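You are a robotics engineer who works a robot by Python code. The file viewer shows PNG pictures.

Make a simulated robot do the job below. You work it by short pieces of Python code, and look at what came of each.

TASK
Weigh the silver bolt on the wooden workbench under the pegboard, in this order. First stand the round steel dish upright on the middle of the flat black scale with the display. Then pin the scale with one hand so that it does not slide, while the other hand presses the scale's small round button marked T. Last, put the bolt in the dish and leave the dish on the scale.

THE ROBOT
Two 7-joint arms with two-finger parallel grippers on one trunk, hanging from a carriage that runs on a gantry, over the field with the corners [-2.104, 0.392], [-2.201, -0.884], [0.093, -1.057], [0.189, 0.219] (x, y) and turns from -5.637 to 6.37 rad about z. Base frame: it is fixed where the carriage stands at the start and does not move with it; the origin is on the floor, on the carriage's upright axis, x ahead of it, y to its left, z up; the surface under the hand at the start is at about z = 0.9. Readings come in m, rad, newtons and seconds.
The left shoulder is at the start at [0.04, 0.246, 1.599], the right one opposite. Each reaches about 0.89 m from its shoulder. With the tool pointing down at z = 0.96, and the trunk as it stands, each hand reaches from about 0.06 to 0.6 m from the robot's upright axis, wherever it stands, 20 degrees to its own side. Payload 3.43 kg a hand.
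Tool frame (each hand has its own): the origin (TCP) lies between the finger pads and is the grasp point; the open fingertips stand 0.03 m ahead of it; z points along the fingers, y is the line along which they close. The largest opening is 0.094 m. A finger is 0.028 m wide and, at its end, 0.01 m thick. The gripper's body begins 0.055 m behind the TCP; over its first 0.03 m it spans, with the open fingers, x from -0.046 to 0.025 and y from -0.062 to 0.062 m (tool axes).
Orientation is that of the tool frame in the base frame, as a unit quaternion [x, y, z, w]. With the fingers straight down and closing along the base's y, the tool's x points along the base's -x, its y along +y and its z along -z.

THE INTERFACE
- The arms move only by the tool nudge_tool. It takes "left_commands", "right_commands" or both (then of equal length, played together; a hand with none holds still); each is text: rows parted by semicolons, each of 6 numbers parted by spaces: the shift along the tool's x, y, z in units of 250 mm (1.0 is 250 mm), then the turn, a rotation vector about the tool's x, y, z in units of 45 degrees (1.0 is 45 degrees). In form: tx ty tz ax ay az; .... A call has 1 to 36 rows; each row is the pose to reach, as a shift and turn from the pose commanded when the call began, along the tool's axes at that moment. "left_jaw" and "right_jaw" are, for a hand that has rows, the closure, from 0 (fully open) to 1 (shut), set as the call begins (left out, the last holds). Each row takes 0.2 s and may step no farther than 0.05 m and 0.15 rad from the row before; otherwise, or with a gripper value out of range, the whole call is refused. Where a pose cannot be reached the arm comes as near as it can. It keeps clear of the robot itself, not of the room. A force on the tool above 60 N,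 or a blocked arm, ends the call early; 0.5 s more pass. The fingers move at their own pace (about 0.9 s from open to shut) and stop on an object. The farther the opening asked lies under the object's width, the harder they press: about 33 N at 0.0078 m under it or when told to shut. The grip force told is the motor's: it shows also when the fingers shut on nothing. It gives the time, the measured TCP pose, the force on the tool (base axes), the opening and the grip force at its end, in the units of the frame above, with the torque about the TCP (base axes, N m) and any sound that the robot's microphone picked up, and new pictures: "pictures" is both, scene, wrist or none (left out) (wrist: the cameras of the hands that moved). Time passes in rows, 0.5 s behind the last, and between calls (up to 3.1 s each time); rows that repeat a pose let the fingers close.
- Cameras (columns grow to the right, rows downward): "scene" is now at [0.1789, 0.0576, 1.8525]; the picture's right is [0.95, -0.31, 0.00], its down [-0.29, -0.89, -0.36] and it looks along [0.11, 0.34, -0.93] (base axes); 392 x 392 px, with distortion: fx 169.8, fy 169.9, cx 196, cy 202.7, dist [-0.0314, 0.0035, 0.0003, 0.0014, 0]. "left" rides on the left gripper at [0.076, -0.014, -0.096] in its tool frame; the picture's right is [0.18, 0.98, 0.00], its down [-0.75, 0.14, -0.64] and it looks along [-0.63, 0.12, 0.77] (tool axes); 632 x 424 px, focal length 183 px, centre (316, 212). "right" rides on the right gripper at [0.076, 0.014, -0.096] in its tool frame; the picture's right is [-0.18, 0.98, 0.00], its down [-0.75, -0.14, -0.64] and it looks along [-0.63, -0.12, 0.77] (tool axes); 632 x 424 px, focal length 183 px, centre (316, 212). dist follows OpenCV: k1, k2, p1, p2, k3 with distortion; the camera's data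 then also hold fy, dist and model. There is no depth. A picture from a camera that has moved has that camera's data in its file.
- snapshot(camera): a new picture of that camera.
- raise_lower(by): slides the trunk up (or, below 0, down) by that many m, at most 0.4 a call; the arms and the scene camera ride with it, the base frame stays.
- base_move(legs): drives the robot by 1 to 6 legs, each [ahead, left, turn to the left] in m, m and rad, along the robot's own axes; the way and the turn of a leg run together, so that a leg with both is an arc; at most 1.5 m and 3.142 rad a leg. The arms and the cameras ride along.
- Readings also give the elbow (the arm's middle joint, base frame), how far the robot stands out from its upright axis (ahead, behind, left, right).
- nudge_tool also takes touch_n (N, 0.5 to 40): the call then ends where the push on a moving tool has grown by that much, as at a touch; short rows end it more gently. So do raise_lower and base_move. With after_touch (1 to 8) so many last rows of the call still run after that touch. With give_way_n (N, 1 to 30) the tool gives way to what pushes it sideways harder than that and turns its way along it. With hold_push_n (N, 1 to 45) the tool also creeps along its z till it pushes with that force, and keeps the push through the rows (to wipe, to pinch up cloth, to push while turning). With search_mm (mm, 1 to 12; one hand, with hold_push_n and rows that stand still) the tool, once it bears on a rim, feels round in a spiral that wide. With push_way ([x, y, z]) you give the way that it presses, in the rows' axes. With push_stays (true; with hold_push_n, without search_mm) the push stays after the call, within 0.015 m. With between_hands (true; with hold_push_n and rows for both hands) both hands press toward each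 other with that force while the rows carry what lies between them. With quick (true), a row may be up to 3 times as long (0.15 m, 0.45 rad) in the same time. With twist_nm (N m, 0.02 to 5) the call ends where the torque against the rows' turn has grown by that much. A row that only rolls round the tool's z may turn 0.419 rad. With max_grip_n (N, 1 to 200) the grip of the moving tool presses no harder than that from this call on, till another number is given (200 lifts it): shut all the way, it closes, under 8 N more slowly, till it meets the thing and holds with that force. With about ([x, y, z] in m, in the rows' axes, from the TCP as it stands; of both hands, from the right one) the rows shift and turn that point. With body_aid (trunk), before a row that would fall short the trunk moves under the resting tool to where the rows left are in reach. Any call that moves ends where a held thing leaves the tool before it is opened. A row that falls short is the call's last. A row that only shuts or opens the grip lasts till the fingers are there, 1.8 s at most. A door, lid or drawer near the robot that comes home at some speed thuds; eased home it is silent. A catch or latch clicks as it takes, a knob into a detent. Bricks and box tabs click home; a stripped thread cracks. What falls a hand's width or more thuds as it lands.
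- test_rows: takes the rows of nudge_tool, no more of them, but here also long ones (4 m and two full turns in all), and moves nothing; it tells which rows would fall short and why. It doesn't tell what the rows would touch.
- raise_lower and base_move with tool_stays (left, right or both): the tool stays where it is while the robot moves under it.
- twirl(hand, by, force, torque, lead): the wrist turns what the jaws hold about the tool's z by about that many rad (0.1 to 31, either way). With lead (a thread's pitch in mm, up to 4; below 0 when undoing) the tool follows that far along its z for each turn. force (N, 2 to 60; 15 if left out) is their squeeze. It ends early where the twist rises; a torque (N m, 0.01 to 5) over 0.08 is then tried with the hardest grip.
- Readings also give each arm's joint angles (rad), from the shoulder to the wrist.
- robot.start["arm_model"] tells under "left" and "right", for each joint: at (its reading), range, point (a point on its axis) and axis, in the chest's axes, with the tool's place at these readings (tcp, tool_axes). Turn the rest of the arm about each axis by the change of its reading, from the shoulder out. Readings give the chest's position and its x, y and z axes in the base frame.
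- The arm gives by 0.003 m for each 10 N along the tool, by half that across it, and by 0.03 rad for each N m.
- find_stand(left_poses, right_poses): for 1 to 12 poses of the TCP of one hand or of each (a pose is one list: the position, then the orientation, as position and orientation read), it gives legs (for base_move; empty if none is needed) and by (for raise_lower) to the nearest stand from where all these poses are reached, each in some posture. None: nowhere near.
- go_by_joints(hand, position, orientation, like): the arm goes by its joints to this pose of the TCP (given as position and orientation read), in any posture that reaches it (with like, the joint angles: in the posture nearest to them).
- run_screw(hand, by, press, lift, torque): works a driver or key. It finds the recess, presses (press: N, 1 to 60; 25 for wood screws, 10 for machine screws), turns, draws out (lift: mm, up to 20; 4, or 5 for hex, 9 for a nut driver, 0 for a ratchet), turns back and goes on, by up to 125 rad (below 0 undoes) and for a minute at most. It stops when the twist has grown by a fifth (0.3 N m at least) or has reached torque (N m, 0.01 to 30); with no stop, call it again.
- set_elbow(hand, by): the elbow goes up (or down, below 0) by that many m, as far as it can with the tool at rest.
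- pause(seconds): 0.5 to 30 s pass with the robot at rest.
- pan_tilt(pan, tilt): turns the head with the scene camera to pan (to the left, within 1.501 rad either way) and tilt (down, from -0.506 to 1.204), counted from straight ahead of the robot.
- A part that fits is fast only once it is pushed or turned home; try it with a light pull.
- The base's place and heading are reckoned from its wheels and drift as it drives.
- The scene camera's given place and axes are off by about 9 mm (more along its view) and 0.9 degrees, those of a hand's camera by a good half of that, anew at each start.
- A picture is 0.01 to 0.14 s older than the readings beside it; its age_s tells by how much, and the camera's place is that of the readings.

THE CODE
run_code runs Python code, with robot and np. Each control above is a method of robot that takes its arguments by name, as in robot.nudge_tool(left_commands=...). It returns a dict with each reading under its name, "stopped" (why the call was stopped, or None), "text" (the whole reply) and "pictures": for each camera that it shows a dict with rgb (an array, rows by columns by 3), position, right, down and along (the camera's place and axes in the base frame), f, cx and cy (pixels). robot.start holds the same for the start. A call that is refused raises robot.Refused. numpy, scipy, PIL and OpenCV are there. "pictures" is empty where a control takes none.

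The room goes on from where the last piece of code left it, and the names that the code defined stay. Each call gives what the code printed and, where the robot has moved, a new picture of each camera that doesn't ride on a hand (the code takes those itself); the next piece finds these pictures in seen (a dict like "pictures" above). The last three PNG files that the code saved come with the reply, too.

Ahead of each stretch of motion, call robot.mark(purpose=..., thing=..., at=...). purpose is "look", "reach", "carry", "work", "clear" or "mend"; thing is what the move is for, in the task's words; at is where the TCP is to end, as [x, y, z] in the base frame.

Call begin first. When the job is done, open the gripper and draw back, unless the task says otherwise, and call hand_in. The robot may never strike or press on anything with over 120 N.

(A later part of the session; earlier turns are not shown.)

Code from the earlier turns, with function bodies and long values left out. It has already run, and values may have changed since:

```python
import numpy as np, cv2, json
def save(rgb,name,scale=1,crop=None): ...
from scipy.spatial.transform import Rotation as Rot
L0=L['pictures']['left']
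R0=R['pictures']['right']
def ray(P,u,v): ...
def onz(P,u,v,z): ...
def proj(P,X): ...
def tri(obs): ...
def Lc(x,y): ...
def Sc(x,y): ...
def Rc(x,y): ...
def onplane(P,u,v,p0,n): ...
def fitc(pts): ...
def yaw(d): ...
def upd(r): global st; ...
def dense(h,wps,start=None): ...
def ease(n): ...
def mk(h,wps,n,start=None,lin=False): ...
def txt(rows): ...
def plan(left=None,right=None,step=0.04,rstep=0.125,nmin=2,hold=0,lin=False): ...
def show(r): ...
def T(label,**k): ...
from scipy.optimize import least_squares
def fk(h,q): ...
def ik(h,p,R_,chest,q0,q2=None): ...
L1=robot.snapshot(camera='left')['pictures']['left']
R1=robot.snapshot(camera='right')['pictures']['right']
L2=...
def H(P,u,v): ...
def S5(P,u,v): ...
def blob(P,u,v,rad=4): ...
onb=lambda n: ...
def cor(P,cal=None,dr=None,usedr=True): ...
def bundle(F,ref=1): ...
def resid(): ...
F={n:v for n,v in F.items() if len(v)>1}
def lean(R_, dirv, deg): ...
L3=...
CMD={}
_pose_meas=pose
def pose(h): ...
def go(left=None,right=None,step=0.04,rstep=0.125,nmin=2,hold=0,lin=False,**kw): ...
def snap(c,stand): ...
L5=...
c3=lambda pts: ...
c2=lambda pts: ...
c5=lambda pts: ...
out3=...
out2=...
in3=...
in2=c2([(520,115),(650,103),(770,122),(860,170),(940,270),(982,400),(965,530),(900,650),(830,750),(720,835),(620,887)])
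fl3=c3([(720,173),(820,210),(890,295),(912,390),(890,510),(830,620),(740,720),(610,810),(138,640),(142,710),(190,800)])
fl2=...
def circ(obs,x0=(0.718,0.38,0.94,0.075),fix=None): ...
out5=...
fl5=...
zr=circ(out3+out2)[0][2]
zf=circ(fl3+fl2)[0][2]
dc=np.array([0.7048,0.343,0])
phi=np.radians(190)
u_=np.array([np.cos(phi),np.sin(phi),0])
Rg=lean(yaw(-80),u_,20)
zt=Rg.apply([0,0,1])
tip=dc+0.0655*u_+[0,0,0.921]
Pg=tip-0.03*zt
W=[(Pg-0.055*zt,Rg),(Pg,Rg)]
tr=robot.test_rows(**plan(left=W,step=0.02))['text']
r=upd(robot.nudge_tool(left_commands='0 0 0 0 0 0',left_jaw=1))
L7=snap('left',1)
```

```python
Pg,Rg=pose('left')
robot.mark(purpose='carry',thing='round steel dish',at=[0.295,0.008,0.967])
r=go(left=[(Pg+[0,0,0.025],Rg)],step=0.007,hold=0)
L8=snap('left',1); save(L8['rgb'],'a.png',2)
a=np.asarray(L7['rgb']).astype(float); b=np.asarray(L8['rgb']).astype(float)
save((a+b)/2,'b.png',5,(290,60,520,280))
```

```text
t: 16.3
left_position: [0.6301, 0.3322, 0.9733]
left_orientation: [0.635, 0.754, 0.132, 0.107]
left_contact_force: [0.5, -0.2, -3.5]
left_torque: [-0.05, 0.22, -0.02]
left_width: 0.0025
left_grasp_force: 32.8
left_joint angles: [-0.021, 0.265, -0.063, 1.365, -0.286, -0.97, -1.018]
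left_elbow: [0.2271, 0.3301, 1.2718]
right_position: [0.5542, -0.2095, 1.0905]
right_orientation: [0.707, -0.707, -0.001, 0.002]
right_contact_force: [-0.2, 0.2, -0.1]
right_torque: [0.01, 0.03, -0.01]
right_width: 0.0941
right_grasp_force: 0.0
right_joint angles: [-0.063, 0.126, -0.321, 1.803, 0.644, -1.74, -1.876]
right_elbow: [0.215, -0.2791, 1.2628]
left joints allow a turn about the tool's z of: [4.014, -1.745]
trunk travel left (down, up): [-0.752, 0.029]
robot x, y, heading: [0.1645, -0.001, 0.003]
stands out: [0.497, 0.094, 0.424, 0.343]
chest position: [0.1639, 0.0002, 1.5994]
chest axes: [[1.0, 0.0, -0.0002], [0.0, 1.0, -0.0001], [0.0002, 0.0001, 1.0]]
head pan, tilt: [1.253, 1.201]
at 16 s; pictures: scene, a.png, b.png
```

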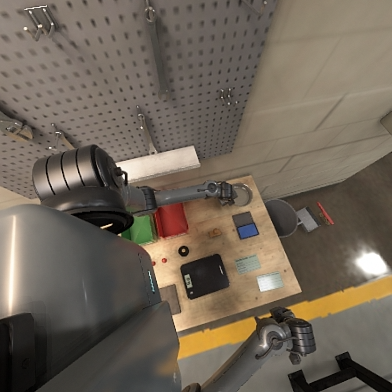

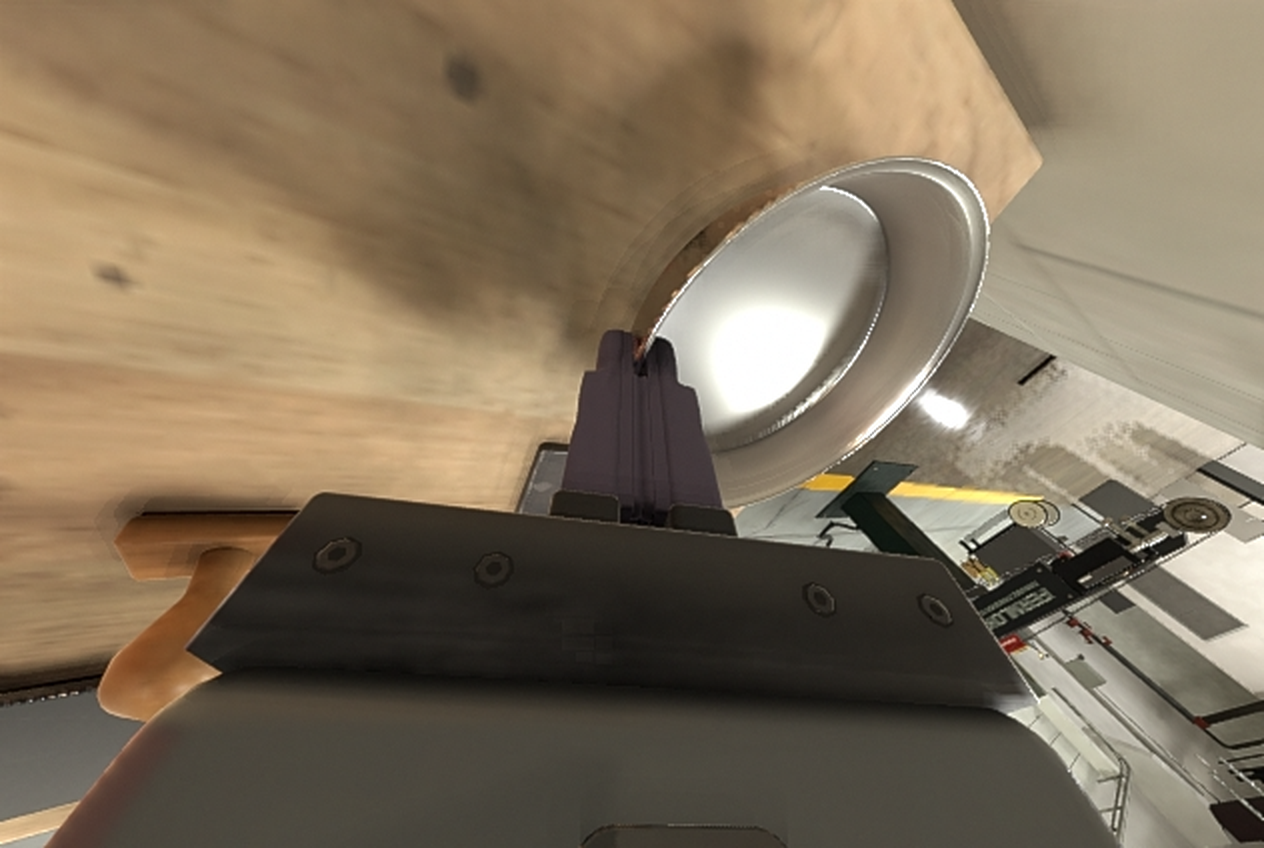

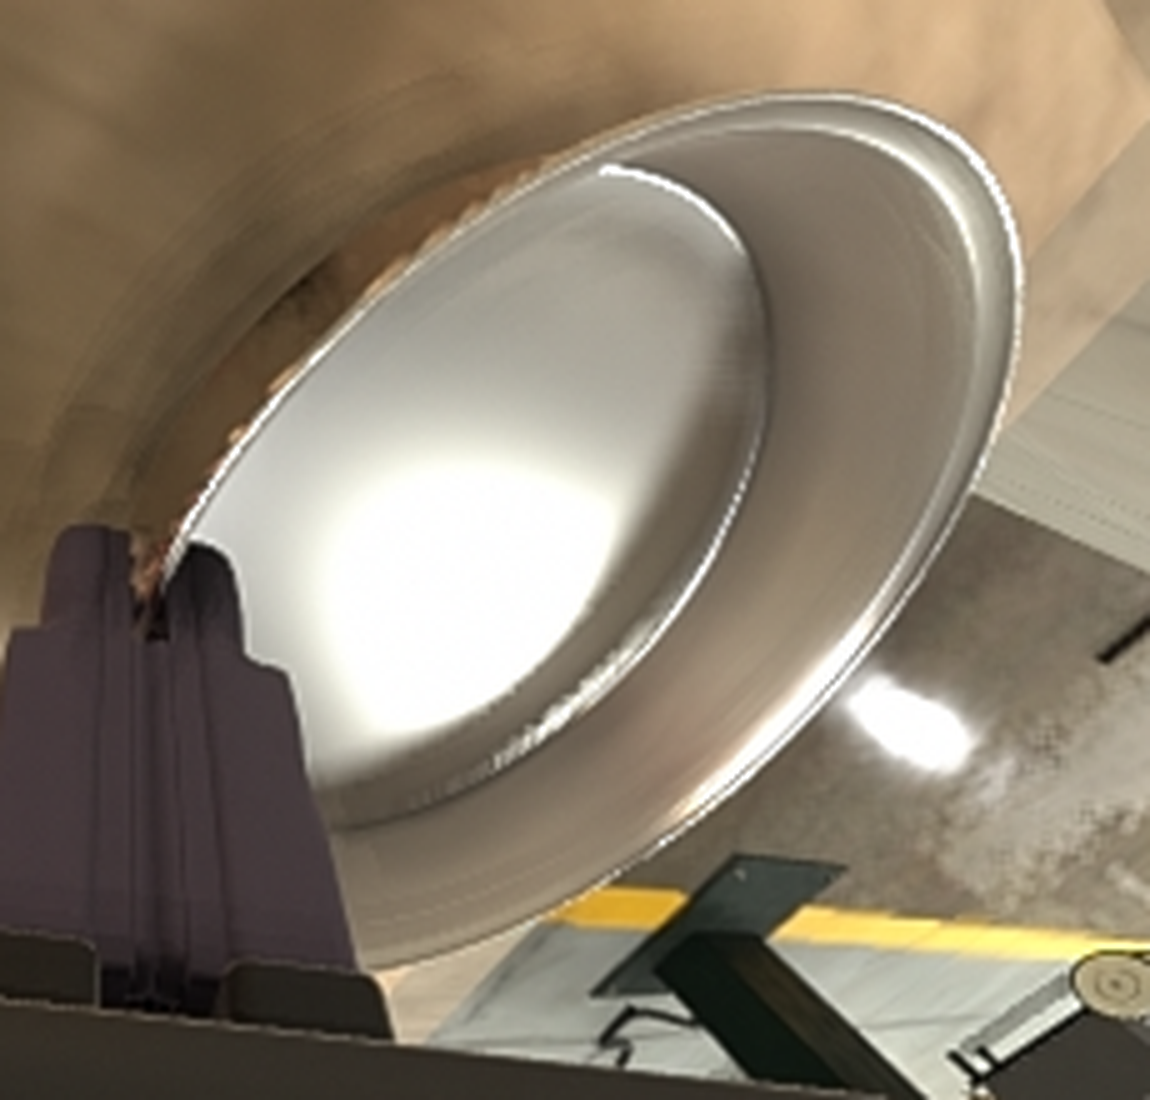

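```python
def circ3(obs,c0,R_=0.0752):
    rs=[ray(*o) for o in obs]
    def f(x):
        n=np.array([x[3],x[4],1]);n/=np.linalg.norm(n)
        return [np.linalg.norm(o+d*((x[:3]-o)@n)/(d@n)-x[:3])-R_ for o,d in rs]
    s=least_squares(f,np.r_[c0,0,0]); return s.x.round(4),round(float(np.std(s.fun)),4)
rim8=[(175,555),(215,480),(300,372),(450,232),(600,140),(720,102),(820,92),(920,115),(990,185),(1022,290),(990,460),(920,590),(800,730),(660,845),(520,925),(400,965)]
cd,e=circ3([(cor(L8),290+u/5-.5,60+v/5-.5) for u,v in rim8],[0.705,0.343,0.973]); print(cd,e)
pm,rm=_pose_meas('left'); DISH_T=rm.inv().apply(cd[:3]-pm); print('rim centre in tool',DISH_T)
zS=0.9235
E={'front':[onz(cor(L0),*Lc(u,v)[1:],zS) for u,v in((140,297),(450,368),(760,445))],
   'right':[onz(cor(L0),*Lc(u,v)[1:],zS) for u,v in((80,365),(470,1020))]+[onz(*H(cor(R0),u,v),zS) for u,v in((392,0),(482,245))]+[onz(*H(cor(R1),u,v),zS) for u,v in((850,385),(975,371))],
   'back':[onz(cor(L0),*Lc(u,v)[1:],zS) for u,v in((570,1085),(820,1125))]+[onz(*H(cor(L1),u,v),zS) for u,v in((140,225),(335,266))]+[onz(*H(cor(R0),u,v),zS) for u,v in((510,266),(620,249))],
   'left':[onz(cor(L0),*Lc(u,v)[1:],zS) for u,v in((885,560),(975,930))]+[onz(*H(cor(L1),u,v),zS) for u,v in((298,20),(347,230))]+[onz(*H(cor(R0),u,v),zS) for u,v in((638,225),(614,0))]}
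for k in E: print(k,np.array(E[k])[:,:2].round(4).tolist())
Rc_=Rot.from_euler('z',-10,degrees=True)*Rg
W=[(Pg+[0,-0.03,0.047],Rg),(np.array([0.61,0.17,1.0]),Rot.from_euler('z',-5,degrees=True)*Rg),(np.array([0.54,0.008,1.0]),Rc_)]
tr=robot.test_rows(**plan(left=W,step=0.032))['text']; print(tr)
if 'every row' in tr:
    r=go(left=W,step=0.032)
    L9=snap('left',1); save(L9['rgb'],'a.png',2)
```

```text
[ 0.7037  0.3441  0.9715 -0.0231 -0.0065] 0.0005
rim centre in tool [-0.00088459  0.06964903  0.02664658]
front [[0.2581, -0.0476], [0.2597, 0.0114], [0.2628, 0.0743]]
right [[0.2744, -0.0694], [0.4524, -0.0759], [0.2802, -0.0682], [0.4493, -0.0769], [0.3863, -0.0797], [0.2855, -0.0749]]
back [[0.4755, -0.0564], [0.4788, 0.0213], [0.473, -0.0595], [0.4779, 0.0717], [0.4742, -0.0566], [0.4792, 0.063]]
left [[0.2833, 0.0958], [0.3877, 0.0931], [0.3398, 0.0946], [0.4486, 0.0889], [0.4605, 0.0853], [0.3101, 0.0938]]
every row is in reach
t: 19.8
left_position: [0.5408, 0.0067, 0.9991]
left_orientation: [0.696, 0.696, 0.126, 0.12]
left_contact_force: [0.2, -0.8, -2.5]
left_torque: [0.02, 0.25, 0.0]
left_width: 0.0025
left_grasp_force: 32.7
left_joint angles: [0.105, 0.162, -1.012, 1.48, 0.36, -1.199, -0.894]
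left_elbow: [0.2566, 0.2757, 1.2666]
right_position: [0.5543, -0.2093, 1.0905]
right_orientation: [0.707, -0.707, -0.001, 0.002]
right_contact_force: [-0.4, 0.4, 0.4]
right_torque: [0.0, 0.0, 0.0]
right_width: 0.0941
right_grasp_force: 0.0
right_joint angles: [-0.063, 0.126, -0.321, 1.801, 0.644, -1.738, -1.876]
right_elbow: [0.215, -0.2791, 1.2628]
left joints allow a turn about the tool's z of: [4.712, -1.396]
trunk travel left (down, up): [-0.752, 0.029]
robot x, y, heading: [0.1645, -0.001, 0.003]
stands out: [0.452, 0.094, 0.352, 0.342]
chest position: [0.164, 0.0003, 1.5999]
chest axes: [[1.0, 0.0, -0.0001], [0.0, 1.0, 0.0001], [0.0001, -0.0001, 1.0]]
head pan, tilt: [1.253, 1.201]
at 20 s; pictures: scene, a.png
```

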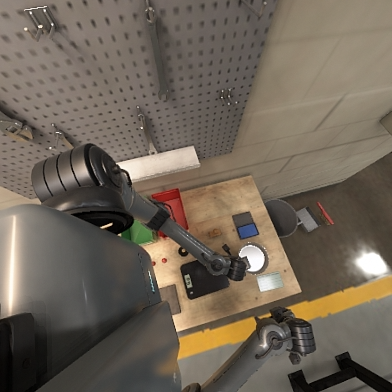

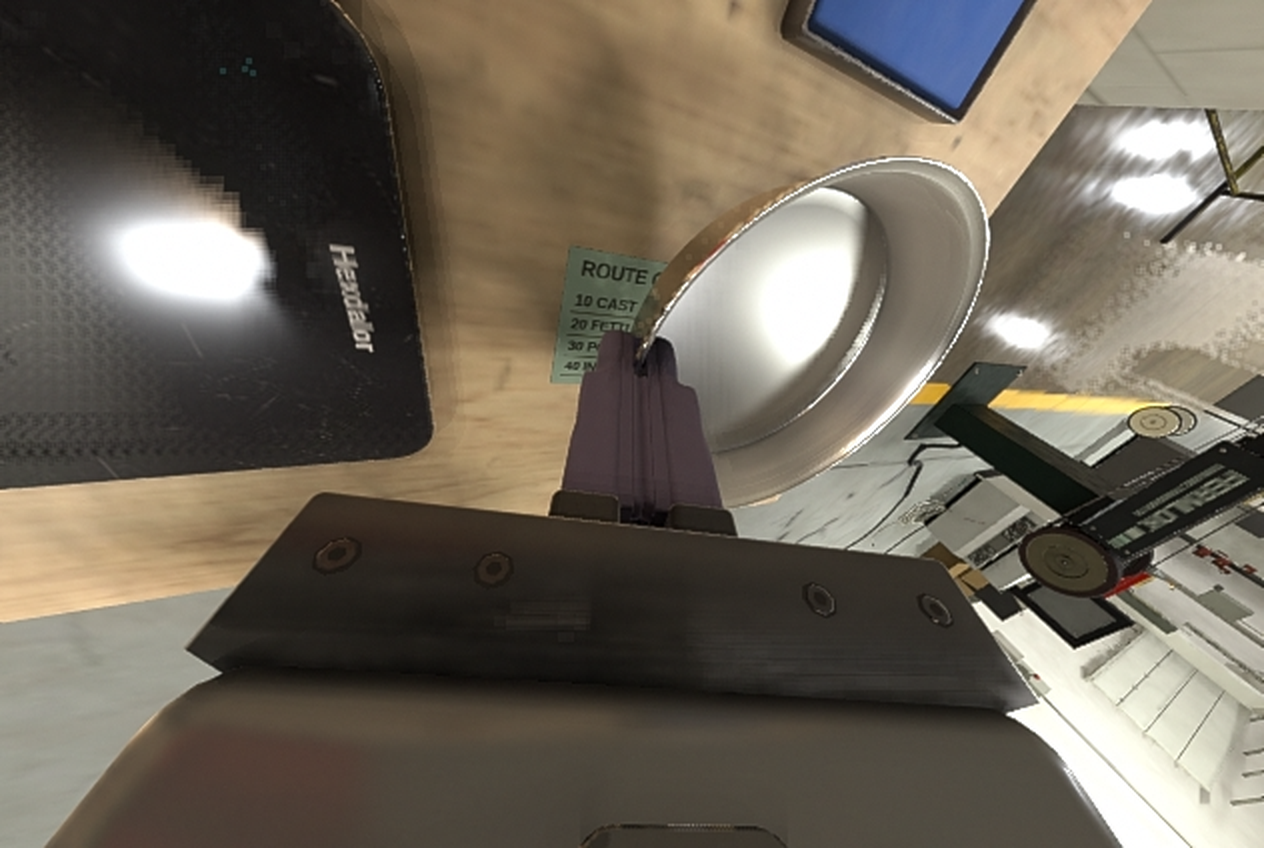

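```python
r=upd(robot.base_move(legs=[[-0.239,0,0]])); print(r['text']); CMD.clear()
S2=r['pictures']['scene']; S2['cam']='S'; S2['stand']=2
L10=snap('left',2); R10=snap('right',2)
save(L10['rgb'],'a.png',2); save(R10['rgb'],'b.png',2); save(S2['rgb'],'c.png',5,(130,150,330,330))
```

```text
t: 21.8
left_position: [0.3028, 0.0053, 1.0]
left_orientation: [0.696, 0.696, 0.126, 0.119]
left_contact_force: [-0.6, 0.7, -2.8]
left_torque: [-0.02, 0.23, -0.02]
left_width: 0.0025
left_grasp_force: 32.4
left_joint angles: [0.103, 0.161, -1.011, 1.48, 0.36, -1.199, -0.894]
left_elbow: [0.0169, 0.2749, 1.2656]
right_position: [0.3178, -0.2096, 1.0894]
right_orientation: [0.707, -0.707, -0.001, 0.002]
right_contact_force: [0.6, 0.1, 0.2]
right_torque: [0.05, -0.03, 0.01]
right_width: 0.0941
right_grasp_force: 0.0
right_joint angles: [-0.063, 0.126, -0.319, 1.801, 0.644, -1.737, -1.876]
right_elbow: [-0.0234, -0.2781, 1.2612]
trunk travel left (down, up): [-0.753, 0.028]
robot x, y, heading: [-0.0748, 0.0015, -0.001]
stands out: [0.452, 0.094, 0.352, 0.342]
chest position: [-0.0749, 0.0009, 1.5996]
chest axes: [[1.0, 0.001, -0.0003], [-0.001, 1.0, 0.0], [0.0003, 0.0, 1.0]]
head pan, tilt: [1.253, 1.201]
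at 22 s; pictures: scene, a.png, b.png, c.png
```

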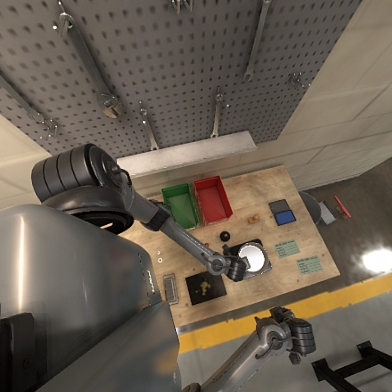

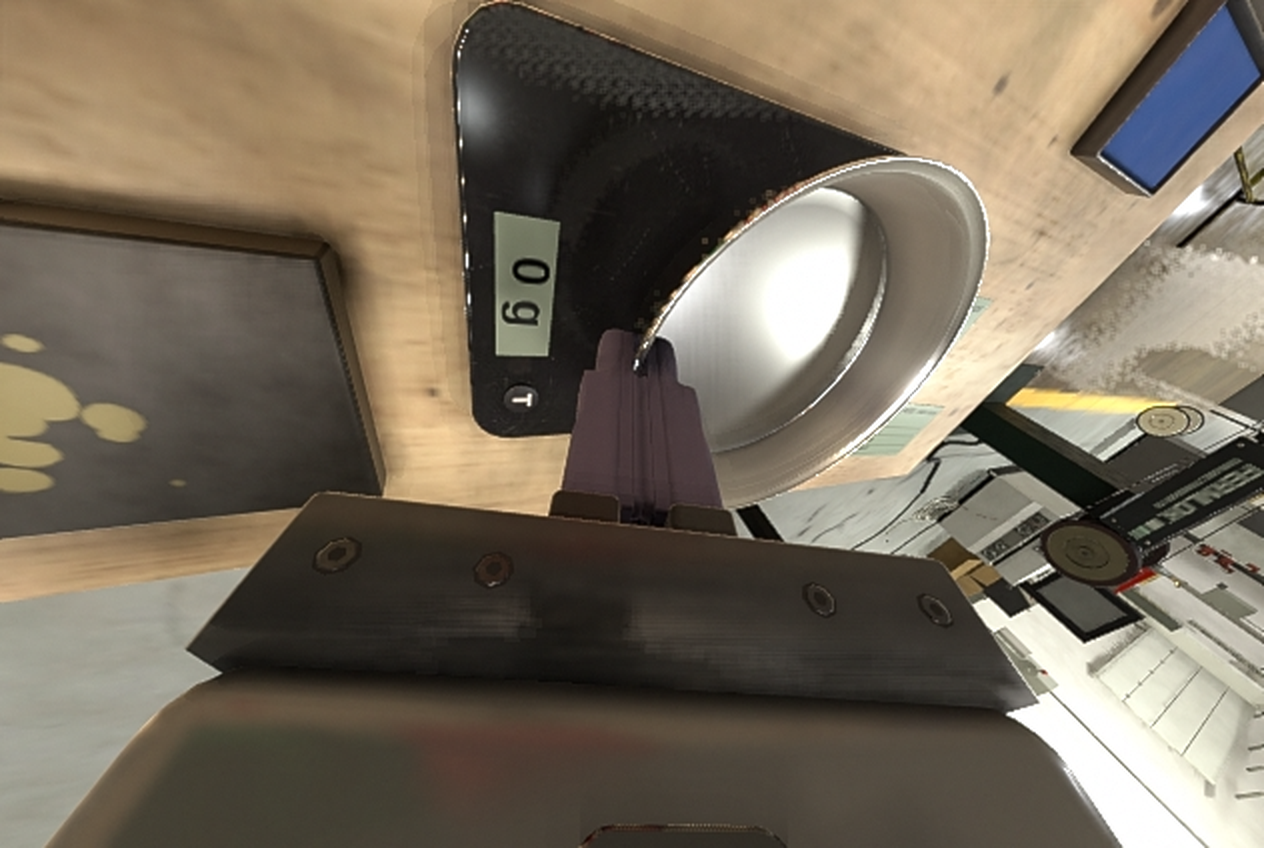

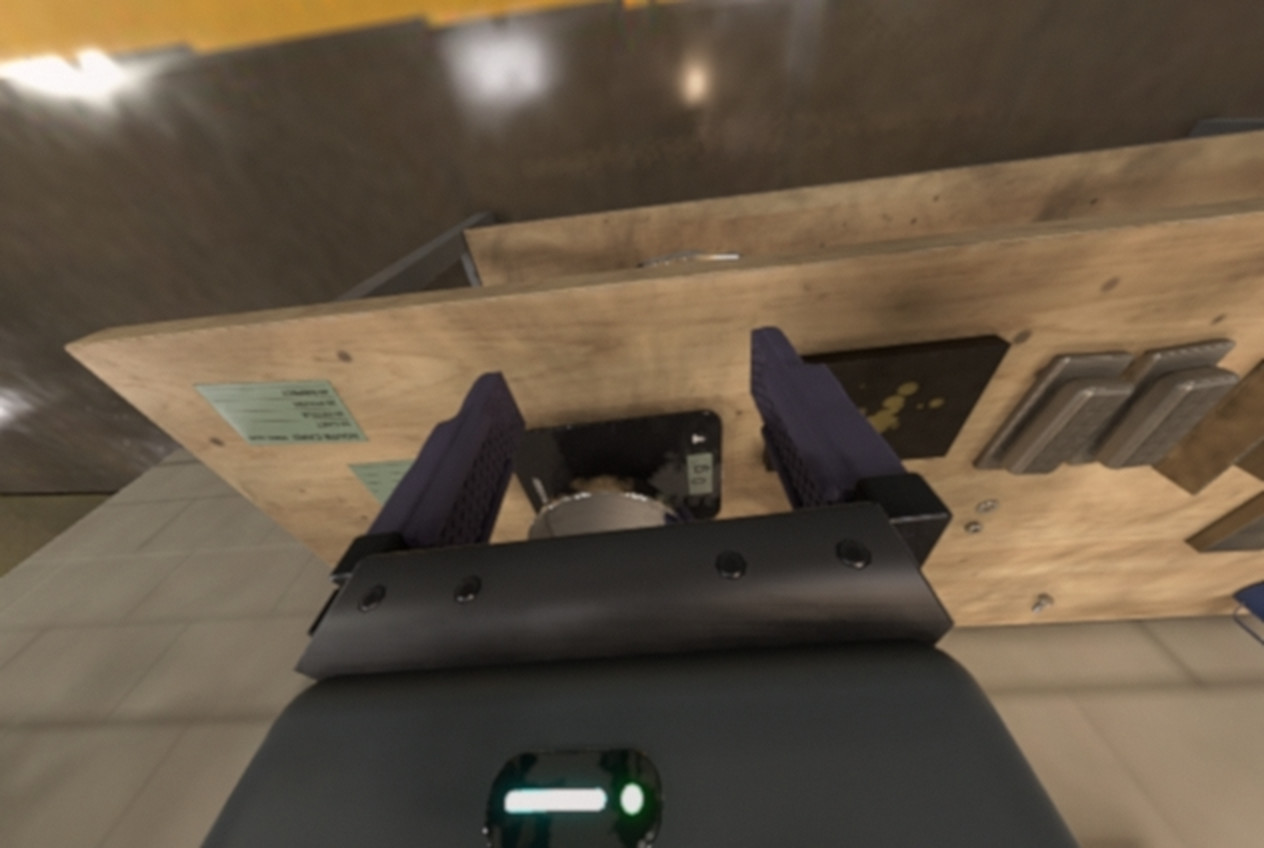

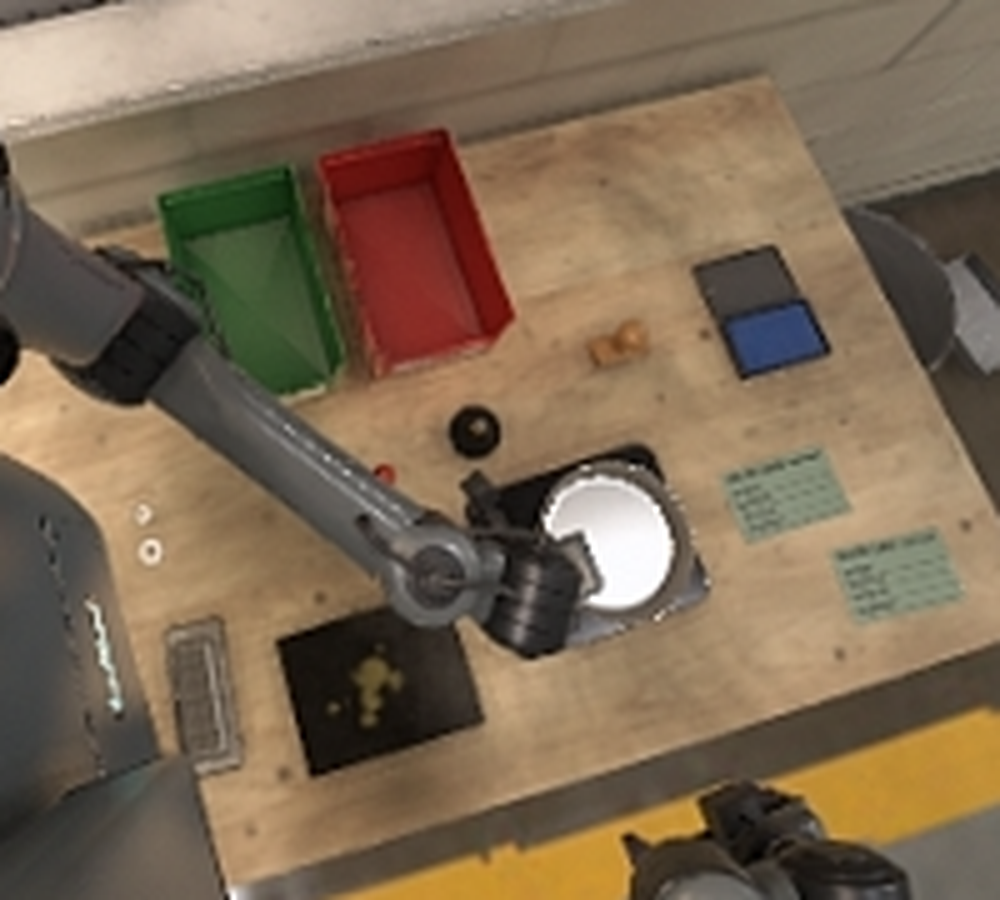

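```python
F['btn']+= [H(L10,521,399),H(R10,699,438)]
F['d1']+= [H(L10,495,355),H(R10,711,453)]
F['d3']+= [H(L10,560,222),H(R10,687,495)]
F['d2']=[Lc(625,467),H(L10,494,211),H(R10,712,493)]
F['d4']=[Lc(388,518),H(L10,548,357),H(R10,688,455)]
F['k6']+=[blob(*H(L10,433,392),5)]
F['k3']+=[blob(*H(R10,345,356),5),blob(*S5(S2,840,654),2)]
F['k7']+=[blob(*H(R10,216,441),5),blob(*S5(S2,965,525),2)]
L9['stand']=1
F['cA']+=[H(L9,551,382)]; F['cB']+=[H(L9,570,246)]
F['logo']+=[H(L9,351,302)]
CAL,DR,ZB,XS=bundle(F,ref=2)
for n in ('btn','d1','d2','d3','d4','logo','k6'): print(n,XS[n].round(4))
for n in ('btn','d1','d2','d3','d4','logo','k6','cA','cB'):
    print(n,[(o[0]['cam'],(proj(cor(o[0]),XS[n])-o[1:]).round(1).tolist()) for o in F[n]])
zS=np.mean([XS[n][2] for n in('d1','d2','d3','d4','logo')]);print(zS)
for n,P,pts in(('front',L10,((457,70),(473,405))),('left',L10,((540,8),(880,148))),('right',L10,((500,436),(565,432))),('back',L9,((388,100),(432,420))),('right',L9,((0,486),(390,457)))):
    print(n,[onz(*H(cor(P),u,v),zS)[:2].round(4).tolist() for u,v in pts])
pm,rm=_pose_meas('left'); print('dish',pm+rm.apply(DISH_T))
print(circ3([(cor(L10),290+u/5-.5,60+v/5-.5) for u,v in rim8],[0.376,0.005,1.0]))
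```

```text
rms 0.5906654896960165 zb 0.8997263413542548
L [ 0.0017  0.0003  0.0093 -0.0029  0.0005  0.0022]
R [ 0.0015 -0.0044  0.0008 -0.0015  0.0038  0.0013]
S [ 0.0028  0.0047  0.0025 -0.0027  0.0036  0.0187]
{0: array([-0.00156696, -0.00096173, -0.00046627]), 1: array([-0.00107314,  0.00014881,  0.00051346])}
btn [ 0.2797 -0.0431  0.9214]
d1 [ 0.2685 -0.018   0.9192]
d2 [0.2708 0.0429 0.9208]
d3 [0.2952 0.0418 0.921 ]
d4 [ 0.2929 -0.0193  0.9194]
logo [0.4564 0.006  0.9188]
k6 [ 0.2371 -0.0511  0.8998]
btn [('L', [0.1, -0.1]), ('R', [0.2, 0.3]), ('S', [-0.0, -0.3]), ('S', [0.1, 0.2]), ('L', [0.1, 0.0]), ('R', [-0.0, -0.4])]
d1 [('L', [-0.3, -0.5]), ('S', [-0.3, -0.3]), ('R', [-0.5, 0.3]), ('S', [0.3, -0.2]), ('L', [0.3, -0.1]), ('R', [0.2, -0.2])]
d2 [('L', [-0.1, 0.5]), ('L', [-0.1, -0.1]), ('R', [0.2, -0.3])]
d3 [('L', [0.1, 0.2]), ('S', [-0.2, -0.4]), ('R', [0.0, -0.0]), ('S', [-0.2, 0.5]), ('L', [0.1, 0.1]), ('R', [1.7, -0.2])]
d4 [('L', [-0.2, 0.1]), ('L', [-0.1, -0.2]), ('R', [-0.4, -0.0])]
logo [('L', [0.1, 0.5]), ('L', [-0.9, -0.4]), ('L', [0.6, -0.8]), ('R', [-0.1, 0.1]), ('R', [0.5, -0.2]), ('S', [0.2, 0.1]), ('S', [0.2, 0.2]), ('L', [0.6, -0.0])]
k6 [('L', [-0.1, -0.3]), ('S', [0.2, -0.1]), ('L', [0.3, -0.3])]
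cA [('L', [0.2, 0.1]), ('R', [-0.7, 0.7]), ('R', [-0.3, -0.3]), ('L', [-0.1, 0.3]), ('L', [-0.5, -0.7])]
cB [('L', [0.5, 0.8]), ('R', [1.0, 0.1]), ('R', [-0.4, 0.6]), ('L', [-0.2, -0.2]), ('L', [-0.5, 0.9])]
0.9198456479279734
front [[0.2625, 0.0789], [0.2563, -0.0462]]
left [[0.2864, 0.097], [0.4416, 0.0886]]
right [[0.2682, -0.069], [0.3048, -0.0706]]
back [[0.4811, 0.0692], [0.4747, -0.054]]
right [[0.3274, -0.0703], [0.4522, -0.0765]]
dish [0.37736297 0.00455581 0.99872737]
(array([ 0.3796,  0.0084,  0.9945, -0.0257, -0.0015]), 0.0005)
at 22 s; pictures: none, as the robot has not moved
```

```python
pm,rm=_pose_meas('left')
tg=np.array([pm[0]-0.004,pm[1]+0.002,0.9655])
robot.mark(purpose='carry',thing='round steel dish',at=[tg[0],tg[1],0.968])
r=go(left=[(tg+[0,0,0.012],rm),(tg,rm)],step=0.005,touch_n=3.5)
L11=snap('left',2); save(L11['rgb'],'a.png',2)
```

```text
t: 24.5
left_position: [0.2986, 0.0088, 0.9668]
left_orientation: [0.696, 0.697, 0.126, 0.119]
left_contact_force: [-0.9, 0.0, -3.2]
left_torque: [-0.01, 0.22, 0.0]
left_width: 0.0025
left_grasp_force: 32.6
left_joint angles: [0.094, 0.134, -1.0, 1.368, 0.33, -1.103, -0.869]
left_elbow: [0.015, 0.2652, 1.2651]
right_position: [0.3164, -0.2086, 1.089]
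right_orientation: [0.707, -0.707, -0.001, 0.002]
right_contact_force: [-0.7, -0.2, 0.7]
right_torque: [0.0, 0.04, 0.01]
right_width: 0.0941
right_grasp_force: 0.2
right_joint angles: [-0.063, 0.126, -0.321, 1.801, 0.644, -1.738, -1.876]
right_elbow: [-0.0234, -0.2781, 1.2612]
left joints allow a turn about the tool's z of: [4.538, -1.222]
trunk travel left (down, up): [-0.753, 0.028]
robot x, y, heading: [-0.075, -0.0001, 0.005]
stands out: [0.452, 0.094, 0.345, 0.342]
chest position: [-0.0754, 0.0009, 1.5995]
chest axes: [[1.0, 0.001, -0.0002], [-0.001, 1.0, 0.0], [0.0002, 0.0, 1.0]]
head pan, tilt: [1.253, 1.201]
stopped in row 9 (left hand): the force on the tool changed by as much as was asked; the commanded pose now lies on the row's line, as far along as the tool got
at 24 s; pictures: scene, a.png
```

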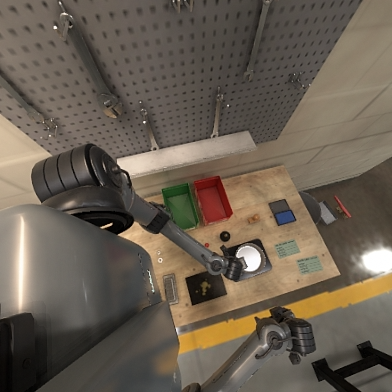

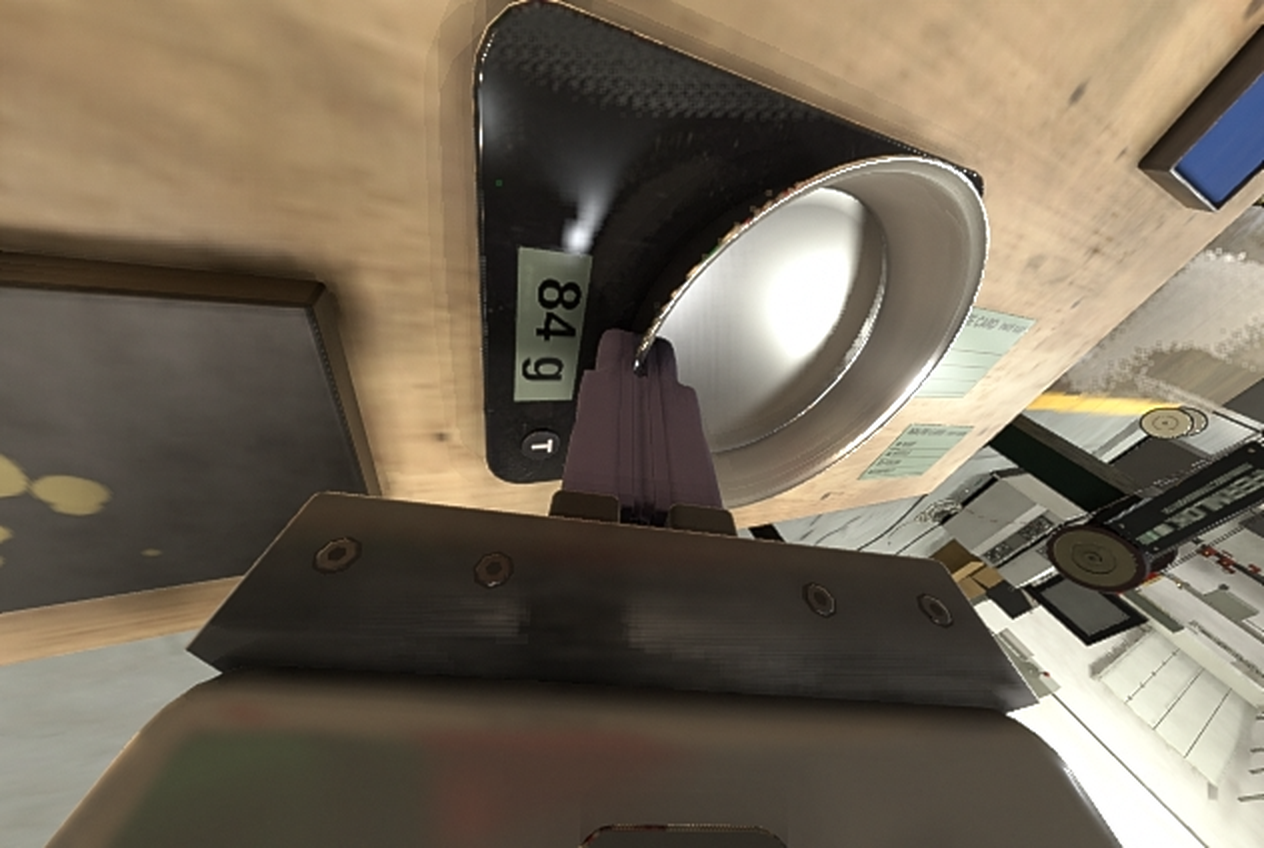

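```python
robot.mark(purpose='clear',thing='round steel dish',at=[0.282,0.03,1.015])
r=upd(robot.nudge_tool(left_commands='0 0 0 0 0 0',left_jaw=0.7)); print(r['left_width'],r['left_contact_force'],r['stopped'])
CMD.clear(); pm,rm=_pose_meas('left'); zt=rm.apply([0,0,1])
if r['left_width']>0.02:
    r=go(left=[(pm-0.04*zt,rm),(pm-0.052*zt+[0,0.012,0],rm)],step=0.02)
    L12=snap('left',2); save(L12['rgb'],'a.png',2)
    R12=snap('right',2); save(R12['rgb'],'b.png',5,(220,170,420,290))
```

```text
0.0286 [0.5, -0.2, -0.4] None
t: 26.5
left_position: [0.2822, 0.0202, 1.0161]
left_orientation: [0.697, 0.696, 0.126, 0.12]
left_contact_force: [-0.1, -0.7, -0.6]
left_torque: [0.01, -0.01, 0.0]
left_width: 0.0286
left_grasp_force: 0.0
left_joint angles: [0.079, 0.239, -1.054, 1.606, 0.398, -1.248, -0.885]
left_elbow: [0.01, 0.3017, 1.266]
right_position: [0.3166, -0.2087, 1.0891]
right_orientation: [0.707, -0.707, -0.001, 0.002]
right_contact_force: [-0.3, 0.0, -0.2]
right_torque: [-0.01, 0.01, 0.01]
right_width: 0.0941
right_grasp_force: 0.0
right_joint angles: [-0.063, 0.126, -0.319, 1.801, 0.644, -1.738, -1.876]
right_elbow: [-0.0234, -0.2781, 1.2612]
left joints allow a turn about the tool's z of: [4.712, -1.745]
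trunk travel left (down, up): [-0.753, 0.028]
robot x, y, heading: [-0.075, -0.0001, 0.005]
stands out: [0.453, 0.094, 0.376, 0.342]
chest position: [-0.0752, 0.0008, 1.5996]
chest axes: [[1.0, 0.001, 0.0001], [-0.001, 1.0, -0.0001], [-0.0001, 0.0001, 1.0]]
head pan, tilt: [1.253, 1.201]
at 26 s; pictures: scene, a.png, b.png
```

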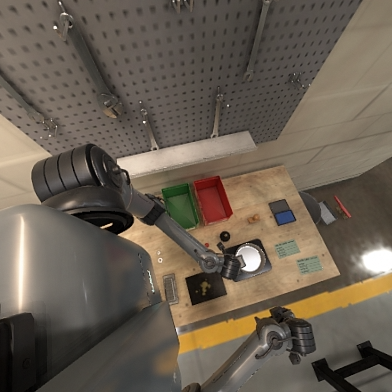

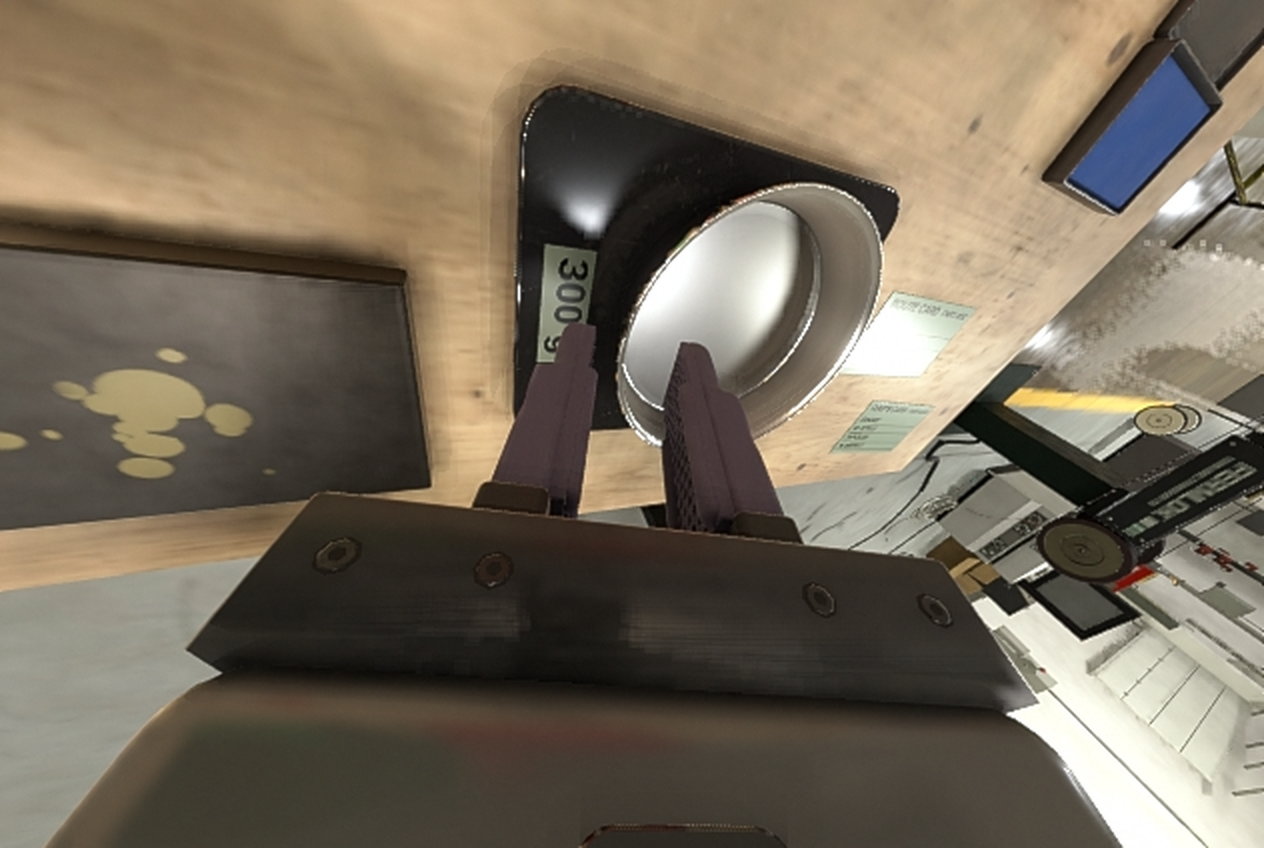

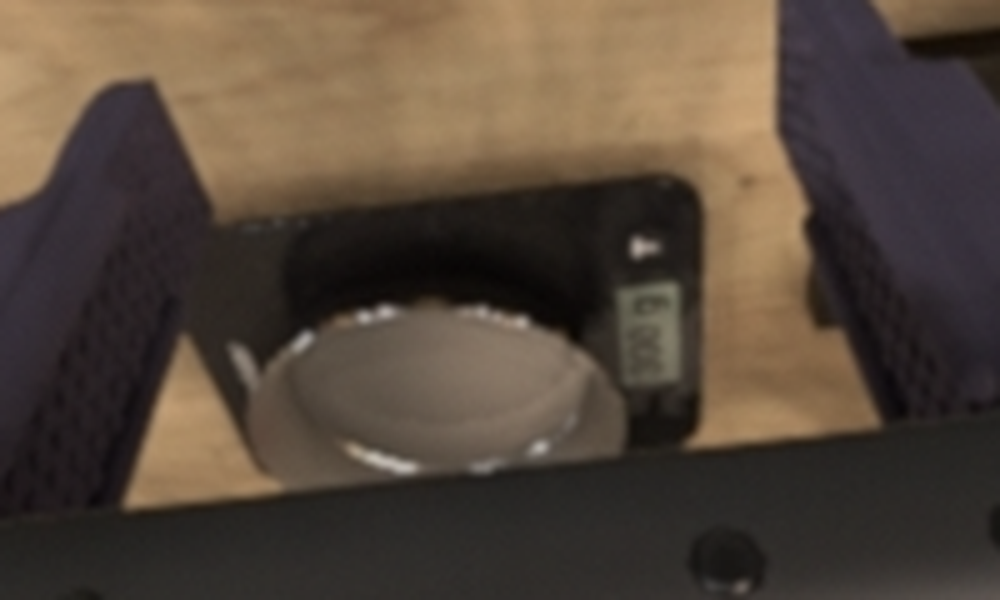

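```python
rim12=[(617,385),(628,320),(670,255),(730,205),(800,183),(850,195),(883,255),(865,330),(810,400),(765,432),(640,437)]
print('dish',circ([H(cor(L12),u,v) for u,v in rim12],x0=(0.375,0.01,0.965,0.075),fix=0.9645))
def intool(P,pp,rr,u,v,yplane):
    X=onplane(cor(P,usedr=False),u,v,pp+rr.apply([0,yplane,0]),rr.apply([0,1,0])); return rr.inv().apply(X-pp).round(4)
p0=np.array(robot.start['left_position']); r0=Rot.from_quat(robot.start['left_orientation'])
for u,v in((497,310),(499,385),(770,358),(742,413)): print('L',intool(L0,p0,r0,u/2-.5,v/2-.5,0.0485*np.sign(u-630)))
p0=np.array(robot.start['right_position']); r0=Rot.from_quat(robot.start['right_orientation'])
for u,v in((500,373),(524,424),(752,331),(751,392)): print('R',intool(R0,p0,r0,u/2-.5,v/2-.5,0.0485*np.sign(u-630)))
def dirv(a): return np.array([np.cos(np.radians(a)),np.sin(np.radians(a)),0])
Rp=lean(yaw(-60),dirv(125),15); tipP=np.array([0.284,0.068,0.920]); Pp=tipP-0.03*Rp.apply([0,0,1])
Rb=lean(yaw(90),dirv(270),8); BTN=XS['btn'].copy(); Pb=BTN+[0,0.003,0.001]-0.03*Rb.apply([0,0,1])
print(Pp,Pb)
WL=[(Pp+[-0.004,-0.004,0.045],Rp),(Pp+[0,0,0.012],Rp)]
WR=[(Pb+[0,-0.03,0.07],Rb),(Pb+[0,-0.004,0.035],Rb)]
T('both',left=WL,right=WR,step=0.03)
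T('both deep',left=WL+[(Pp,Rp)],right=WR+[(Pb-[0,0,0.004],Rb)],step=0.03)
```

```text
dish (array([0.3703, 0.013 , 0.9653, 0.0731]), 0.0005)
L [ 0.0097 -0.0485  0.0335]
L [-0.0201 -0.0485  0.0309]
L [0.0129 0.0485 0.0263]
L [-0.0133  0.0485  0.0273]
R [ 0.013  -0.0485  0.0309]
R [-0.013  -0.0485  0.03  ]
R [0.0138 0.0485 0.0289]
R [-0.0127  0.0485  0.0281]
[0.27954642 0.07436036 0.94897777] [ 0.27965667 -0.04425577  0.95209561]
both -> every row is in reach
both deep -> every row is in reach
at 26 s; pictures: scene
```

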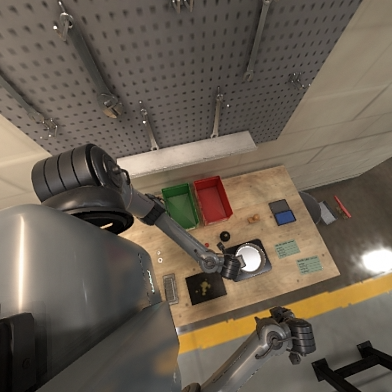

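```python
Rp=lean(yaw(-75),dirv(108),18); zp=Rp.apply([0,0,1]); edgeP=np.array([0.282,0.075,0.920]); Pp=edgeP-Rp.apply([0.013,0,0.03])
Rb=lean(yaw(90),dirv(265),15); zb_=Rb.apply([0,0,1]); edgeB=np.array([BTN[0],BTN[1]-0.003,0.922]); Pb=edgeB-Rb.apply([0.013,0,0.03])
print(Pp,Pb)
WL=[(Pp-0.052*zp+[0,-0.008,0],Rp),(Pp+[0,0,0.012],Rp)]
WR=[(Pb-0.075*zb_+[0,-0.02,0],Rb),(Pb-0.03*zb_,Rb)]
tr=robot.test_rows(**plan(left=WL,right=WR,step=0.025))['text']; print(tr)
if 'every row' in tr:
    robot.mark(purpose='reach',thing='flat black scale (to pin it) and its button T',at=Pp.tolist())
    r=go(left=WL,right=WR,step=0.025,left_jaw=1,right_jaw=1)
    L13=snap('left',2); R13=snap('right',2); save(L13['rgb'],'a.png',2); save(R13['rgb'],'b.png',2)
```

```text
[0.28230356 0.07186404 0.95254341] [ 0.27894148 -0.0412552   0.95432962]
every row is in reach
t: 30.7
left_position: [0.2821, 0.073, 0.9663]
left_orientation: [0.602, 0.783, -0.09, 0.13]
left_contact_force: [-0.7, -0.3, 0.1]
left_torque: [-0.02, 0.02, 0.01]
left_width: 0.0001
left_grasp_force: 25.3
left_joint angles: [-0.166, -0.054, -0.155, 1.47, -0.494, -1.126, -0.705]
left_elbow: [-0.0592, 0.2228, 1.2608]
right_position: [0.2783, -0.05, 0.9841]
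right_orientation: [-0.701, 0.702, 0.084, 0.099]
right_contact_force: [-0.5, 0.2, -0.7]
right_torque: [0.0, -0.04, 0.0]
right_width: 0.0
right_grasp_force: 24.2
right_joint angles: [-0.161, -0.133, -0.182, 1.504, -0.361, -1.288, -1.061]
right_elbow: [-0.0563, -0.1949, 1.2669]
left joints allow a turn about the tool's z of: [4.363, -0.524]
right joints allow a turn about the tool's z of: [0.349, -4.363]
trunk travel left (down, up): [-0.753, 0.028]
robot x, y, heading: [-0.075, -0.0001, 0.005]
stands out: [0.403, 0.094, 0.307, 0.311]
chest position: [-0.0753, 0.0009, 1.6]
chest axes: [[1.0, 0.001, 0.0], [-0.001, 1.0, 0.0], [0.0, 0.0, 1.0]]
head pan, tilt: [1.253, 1.201]
at 31 s; pictures: scene, a.png, b.png
```

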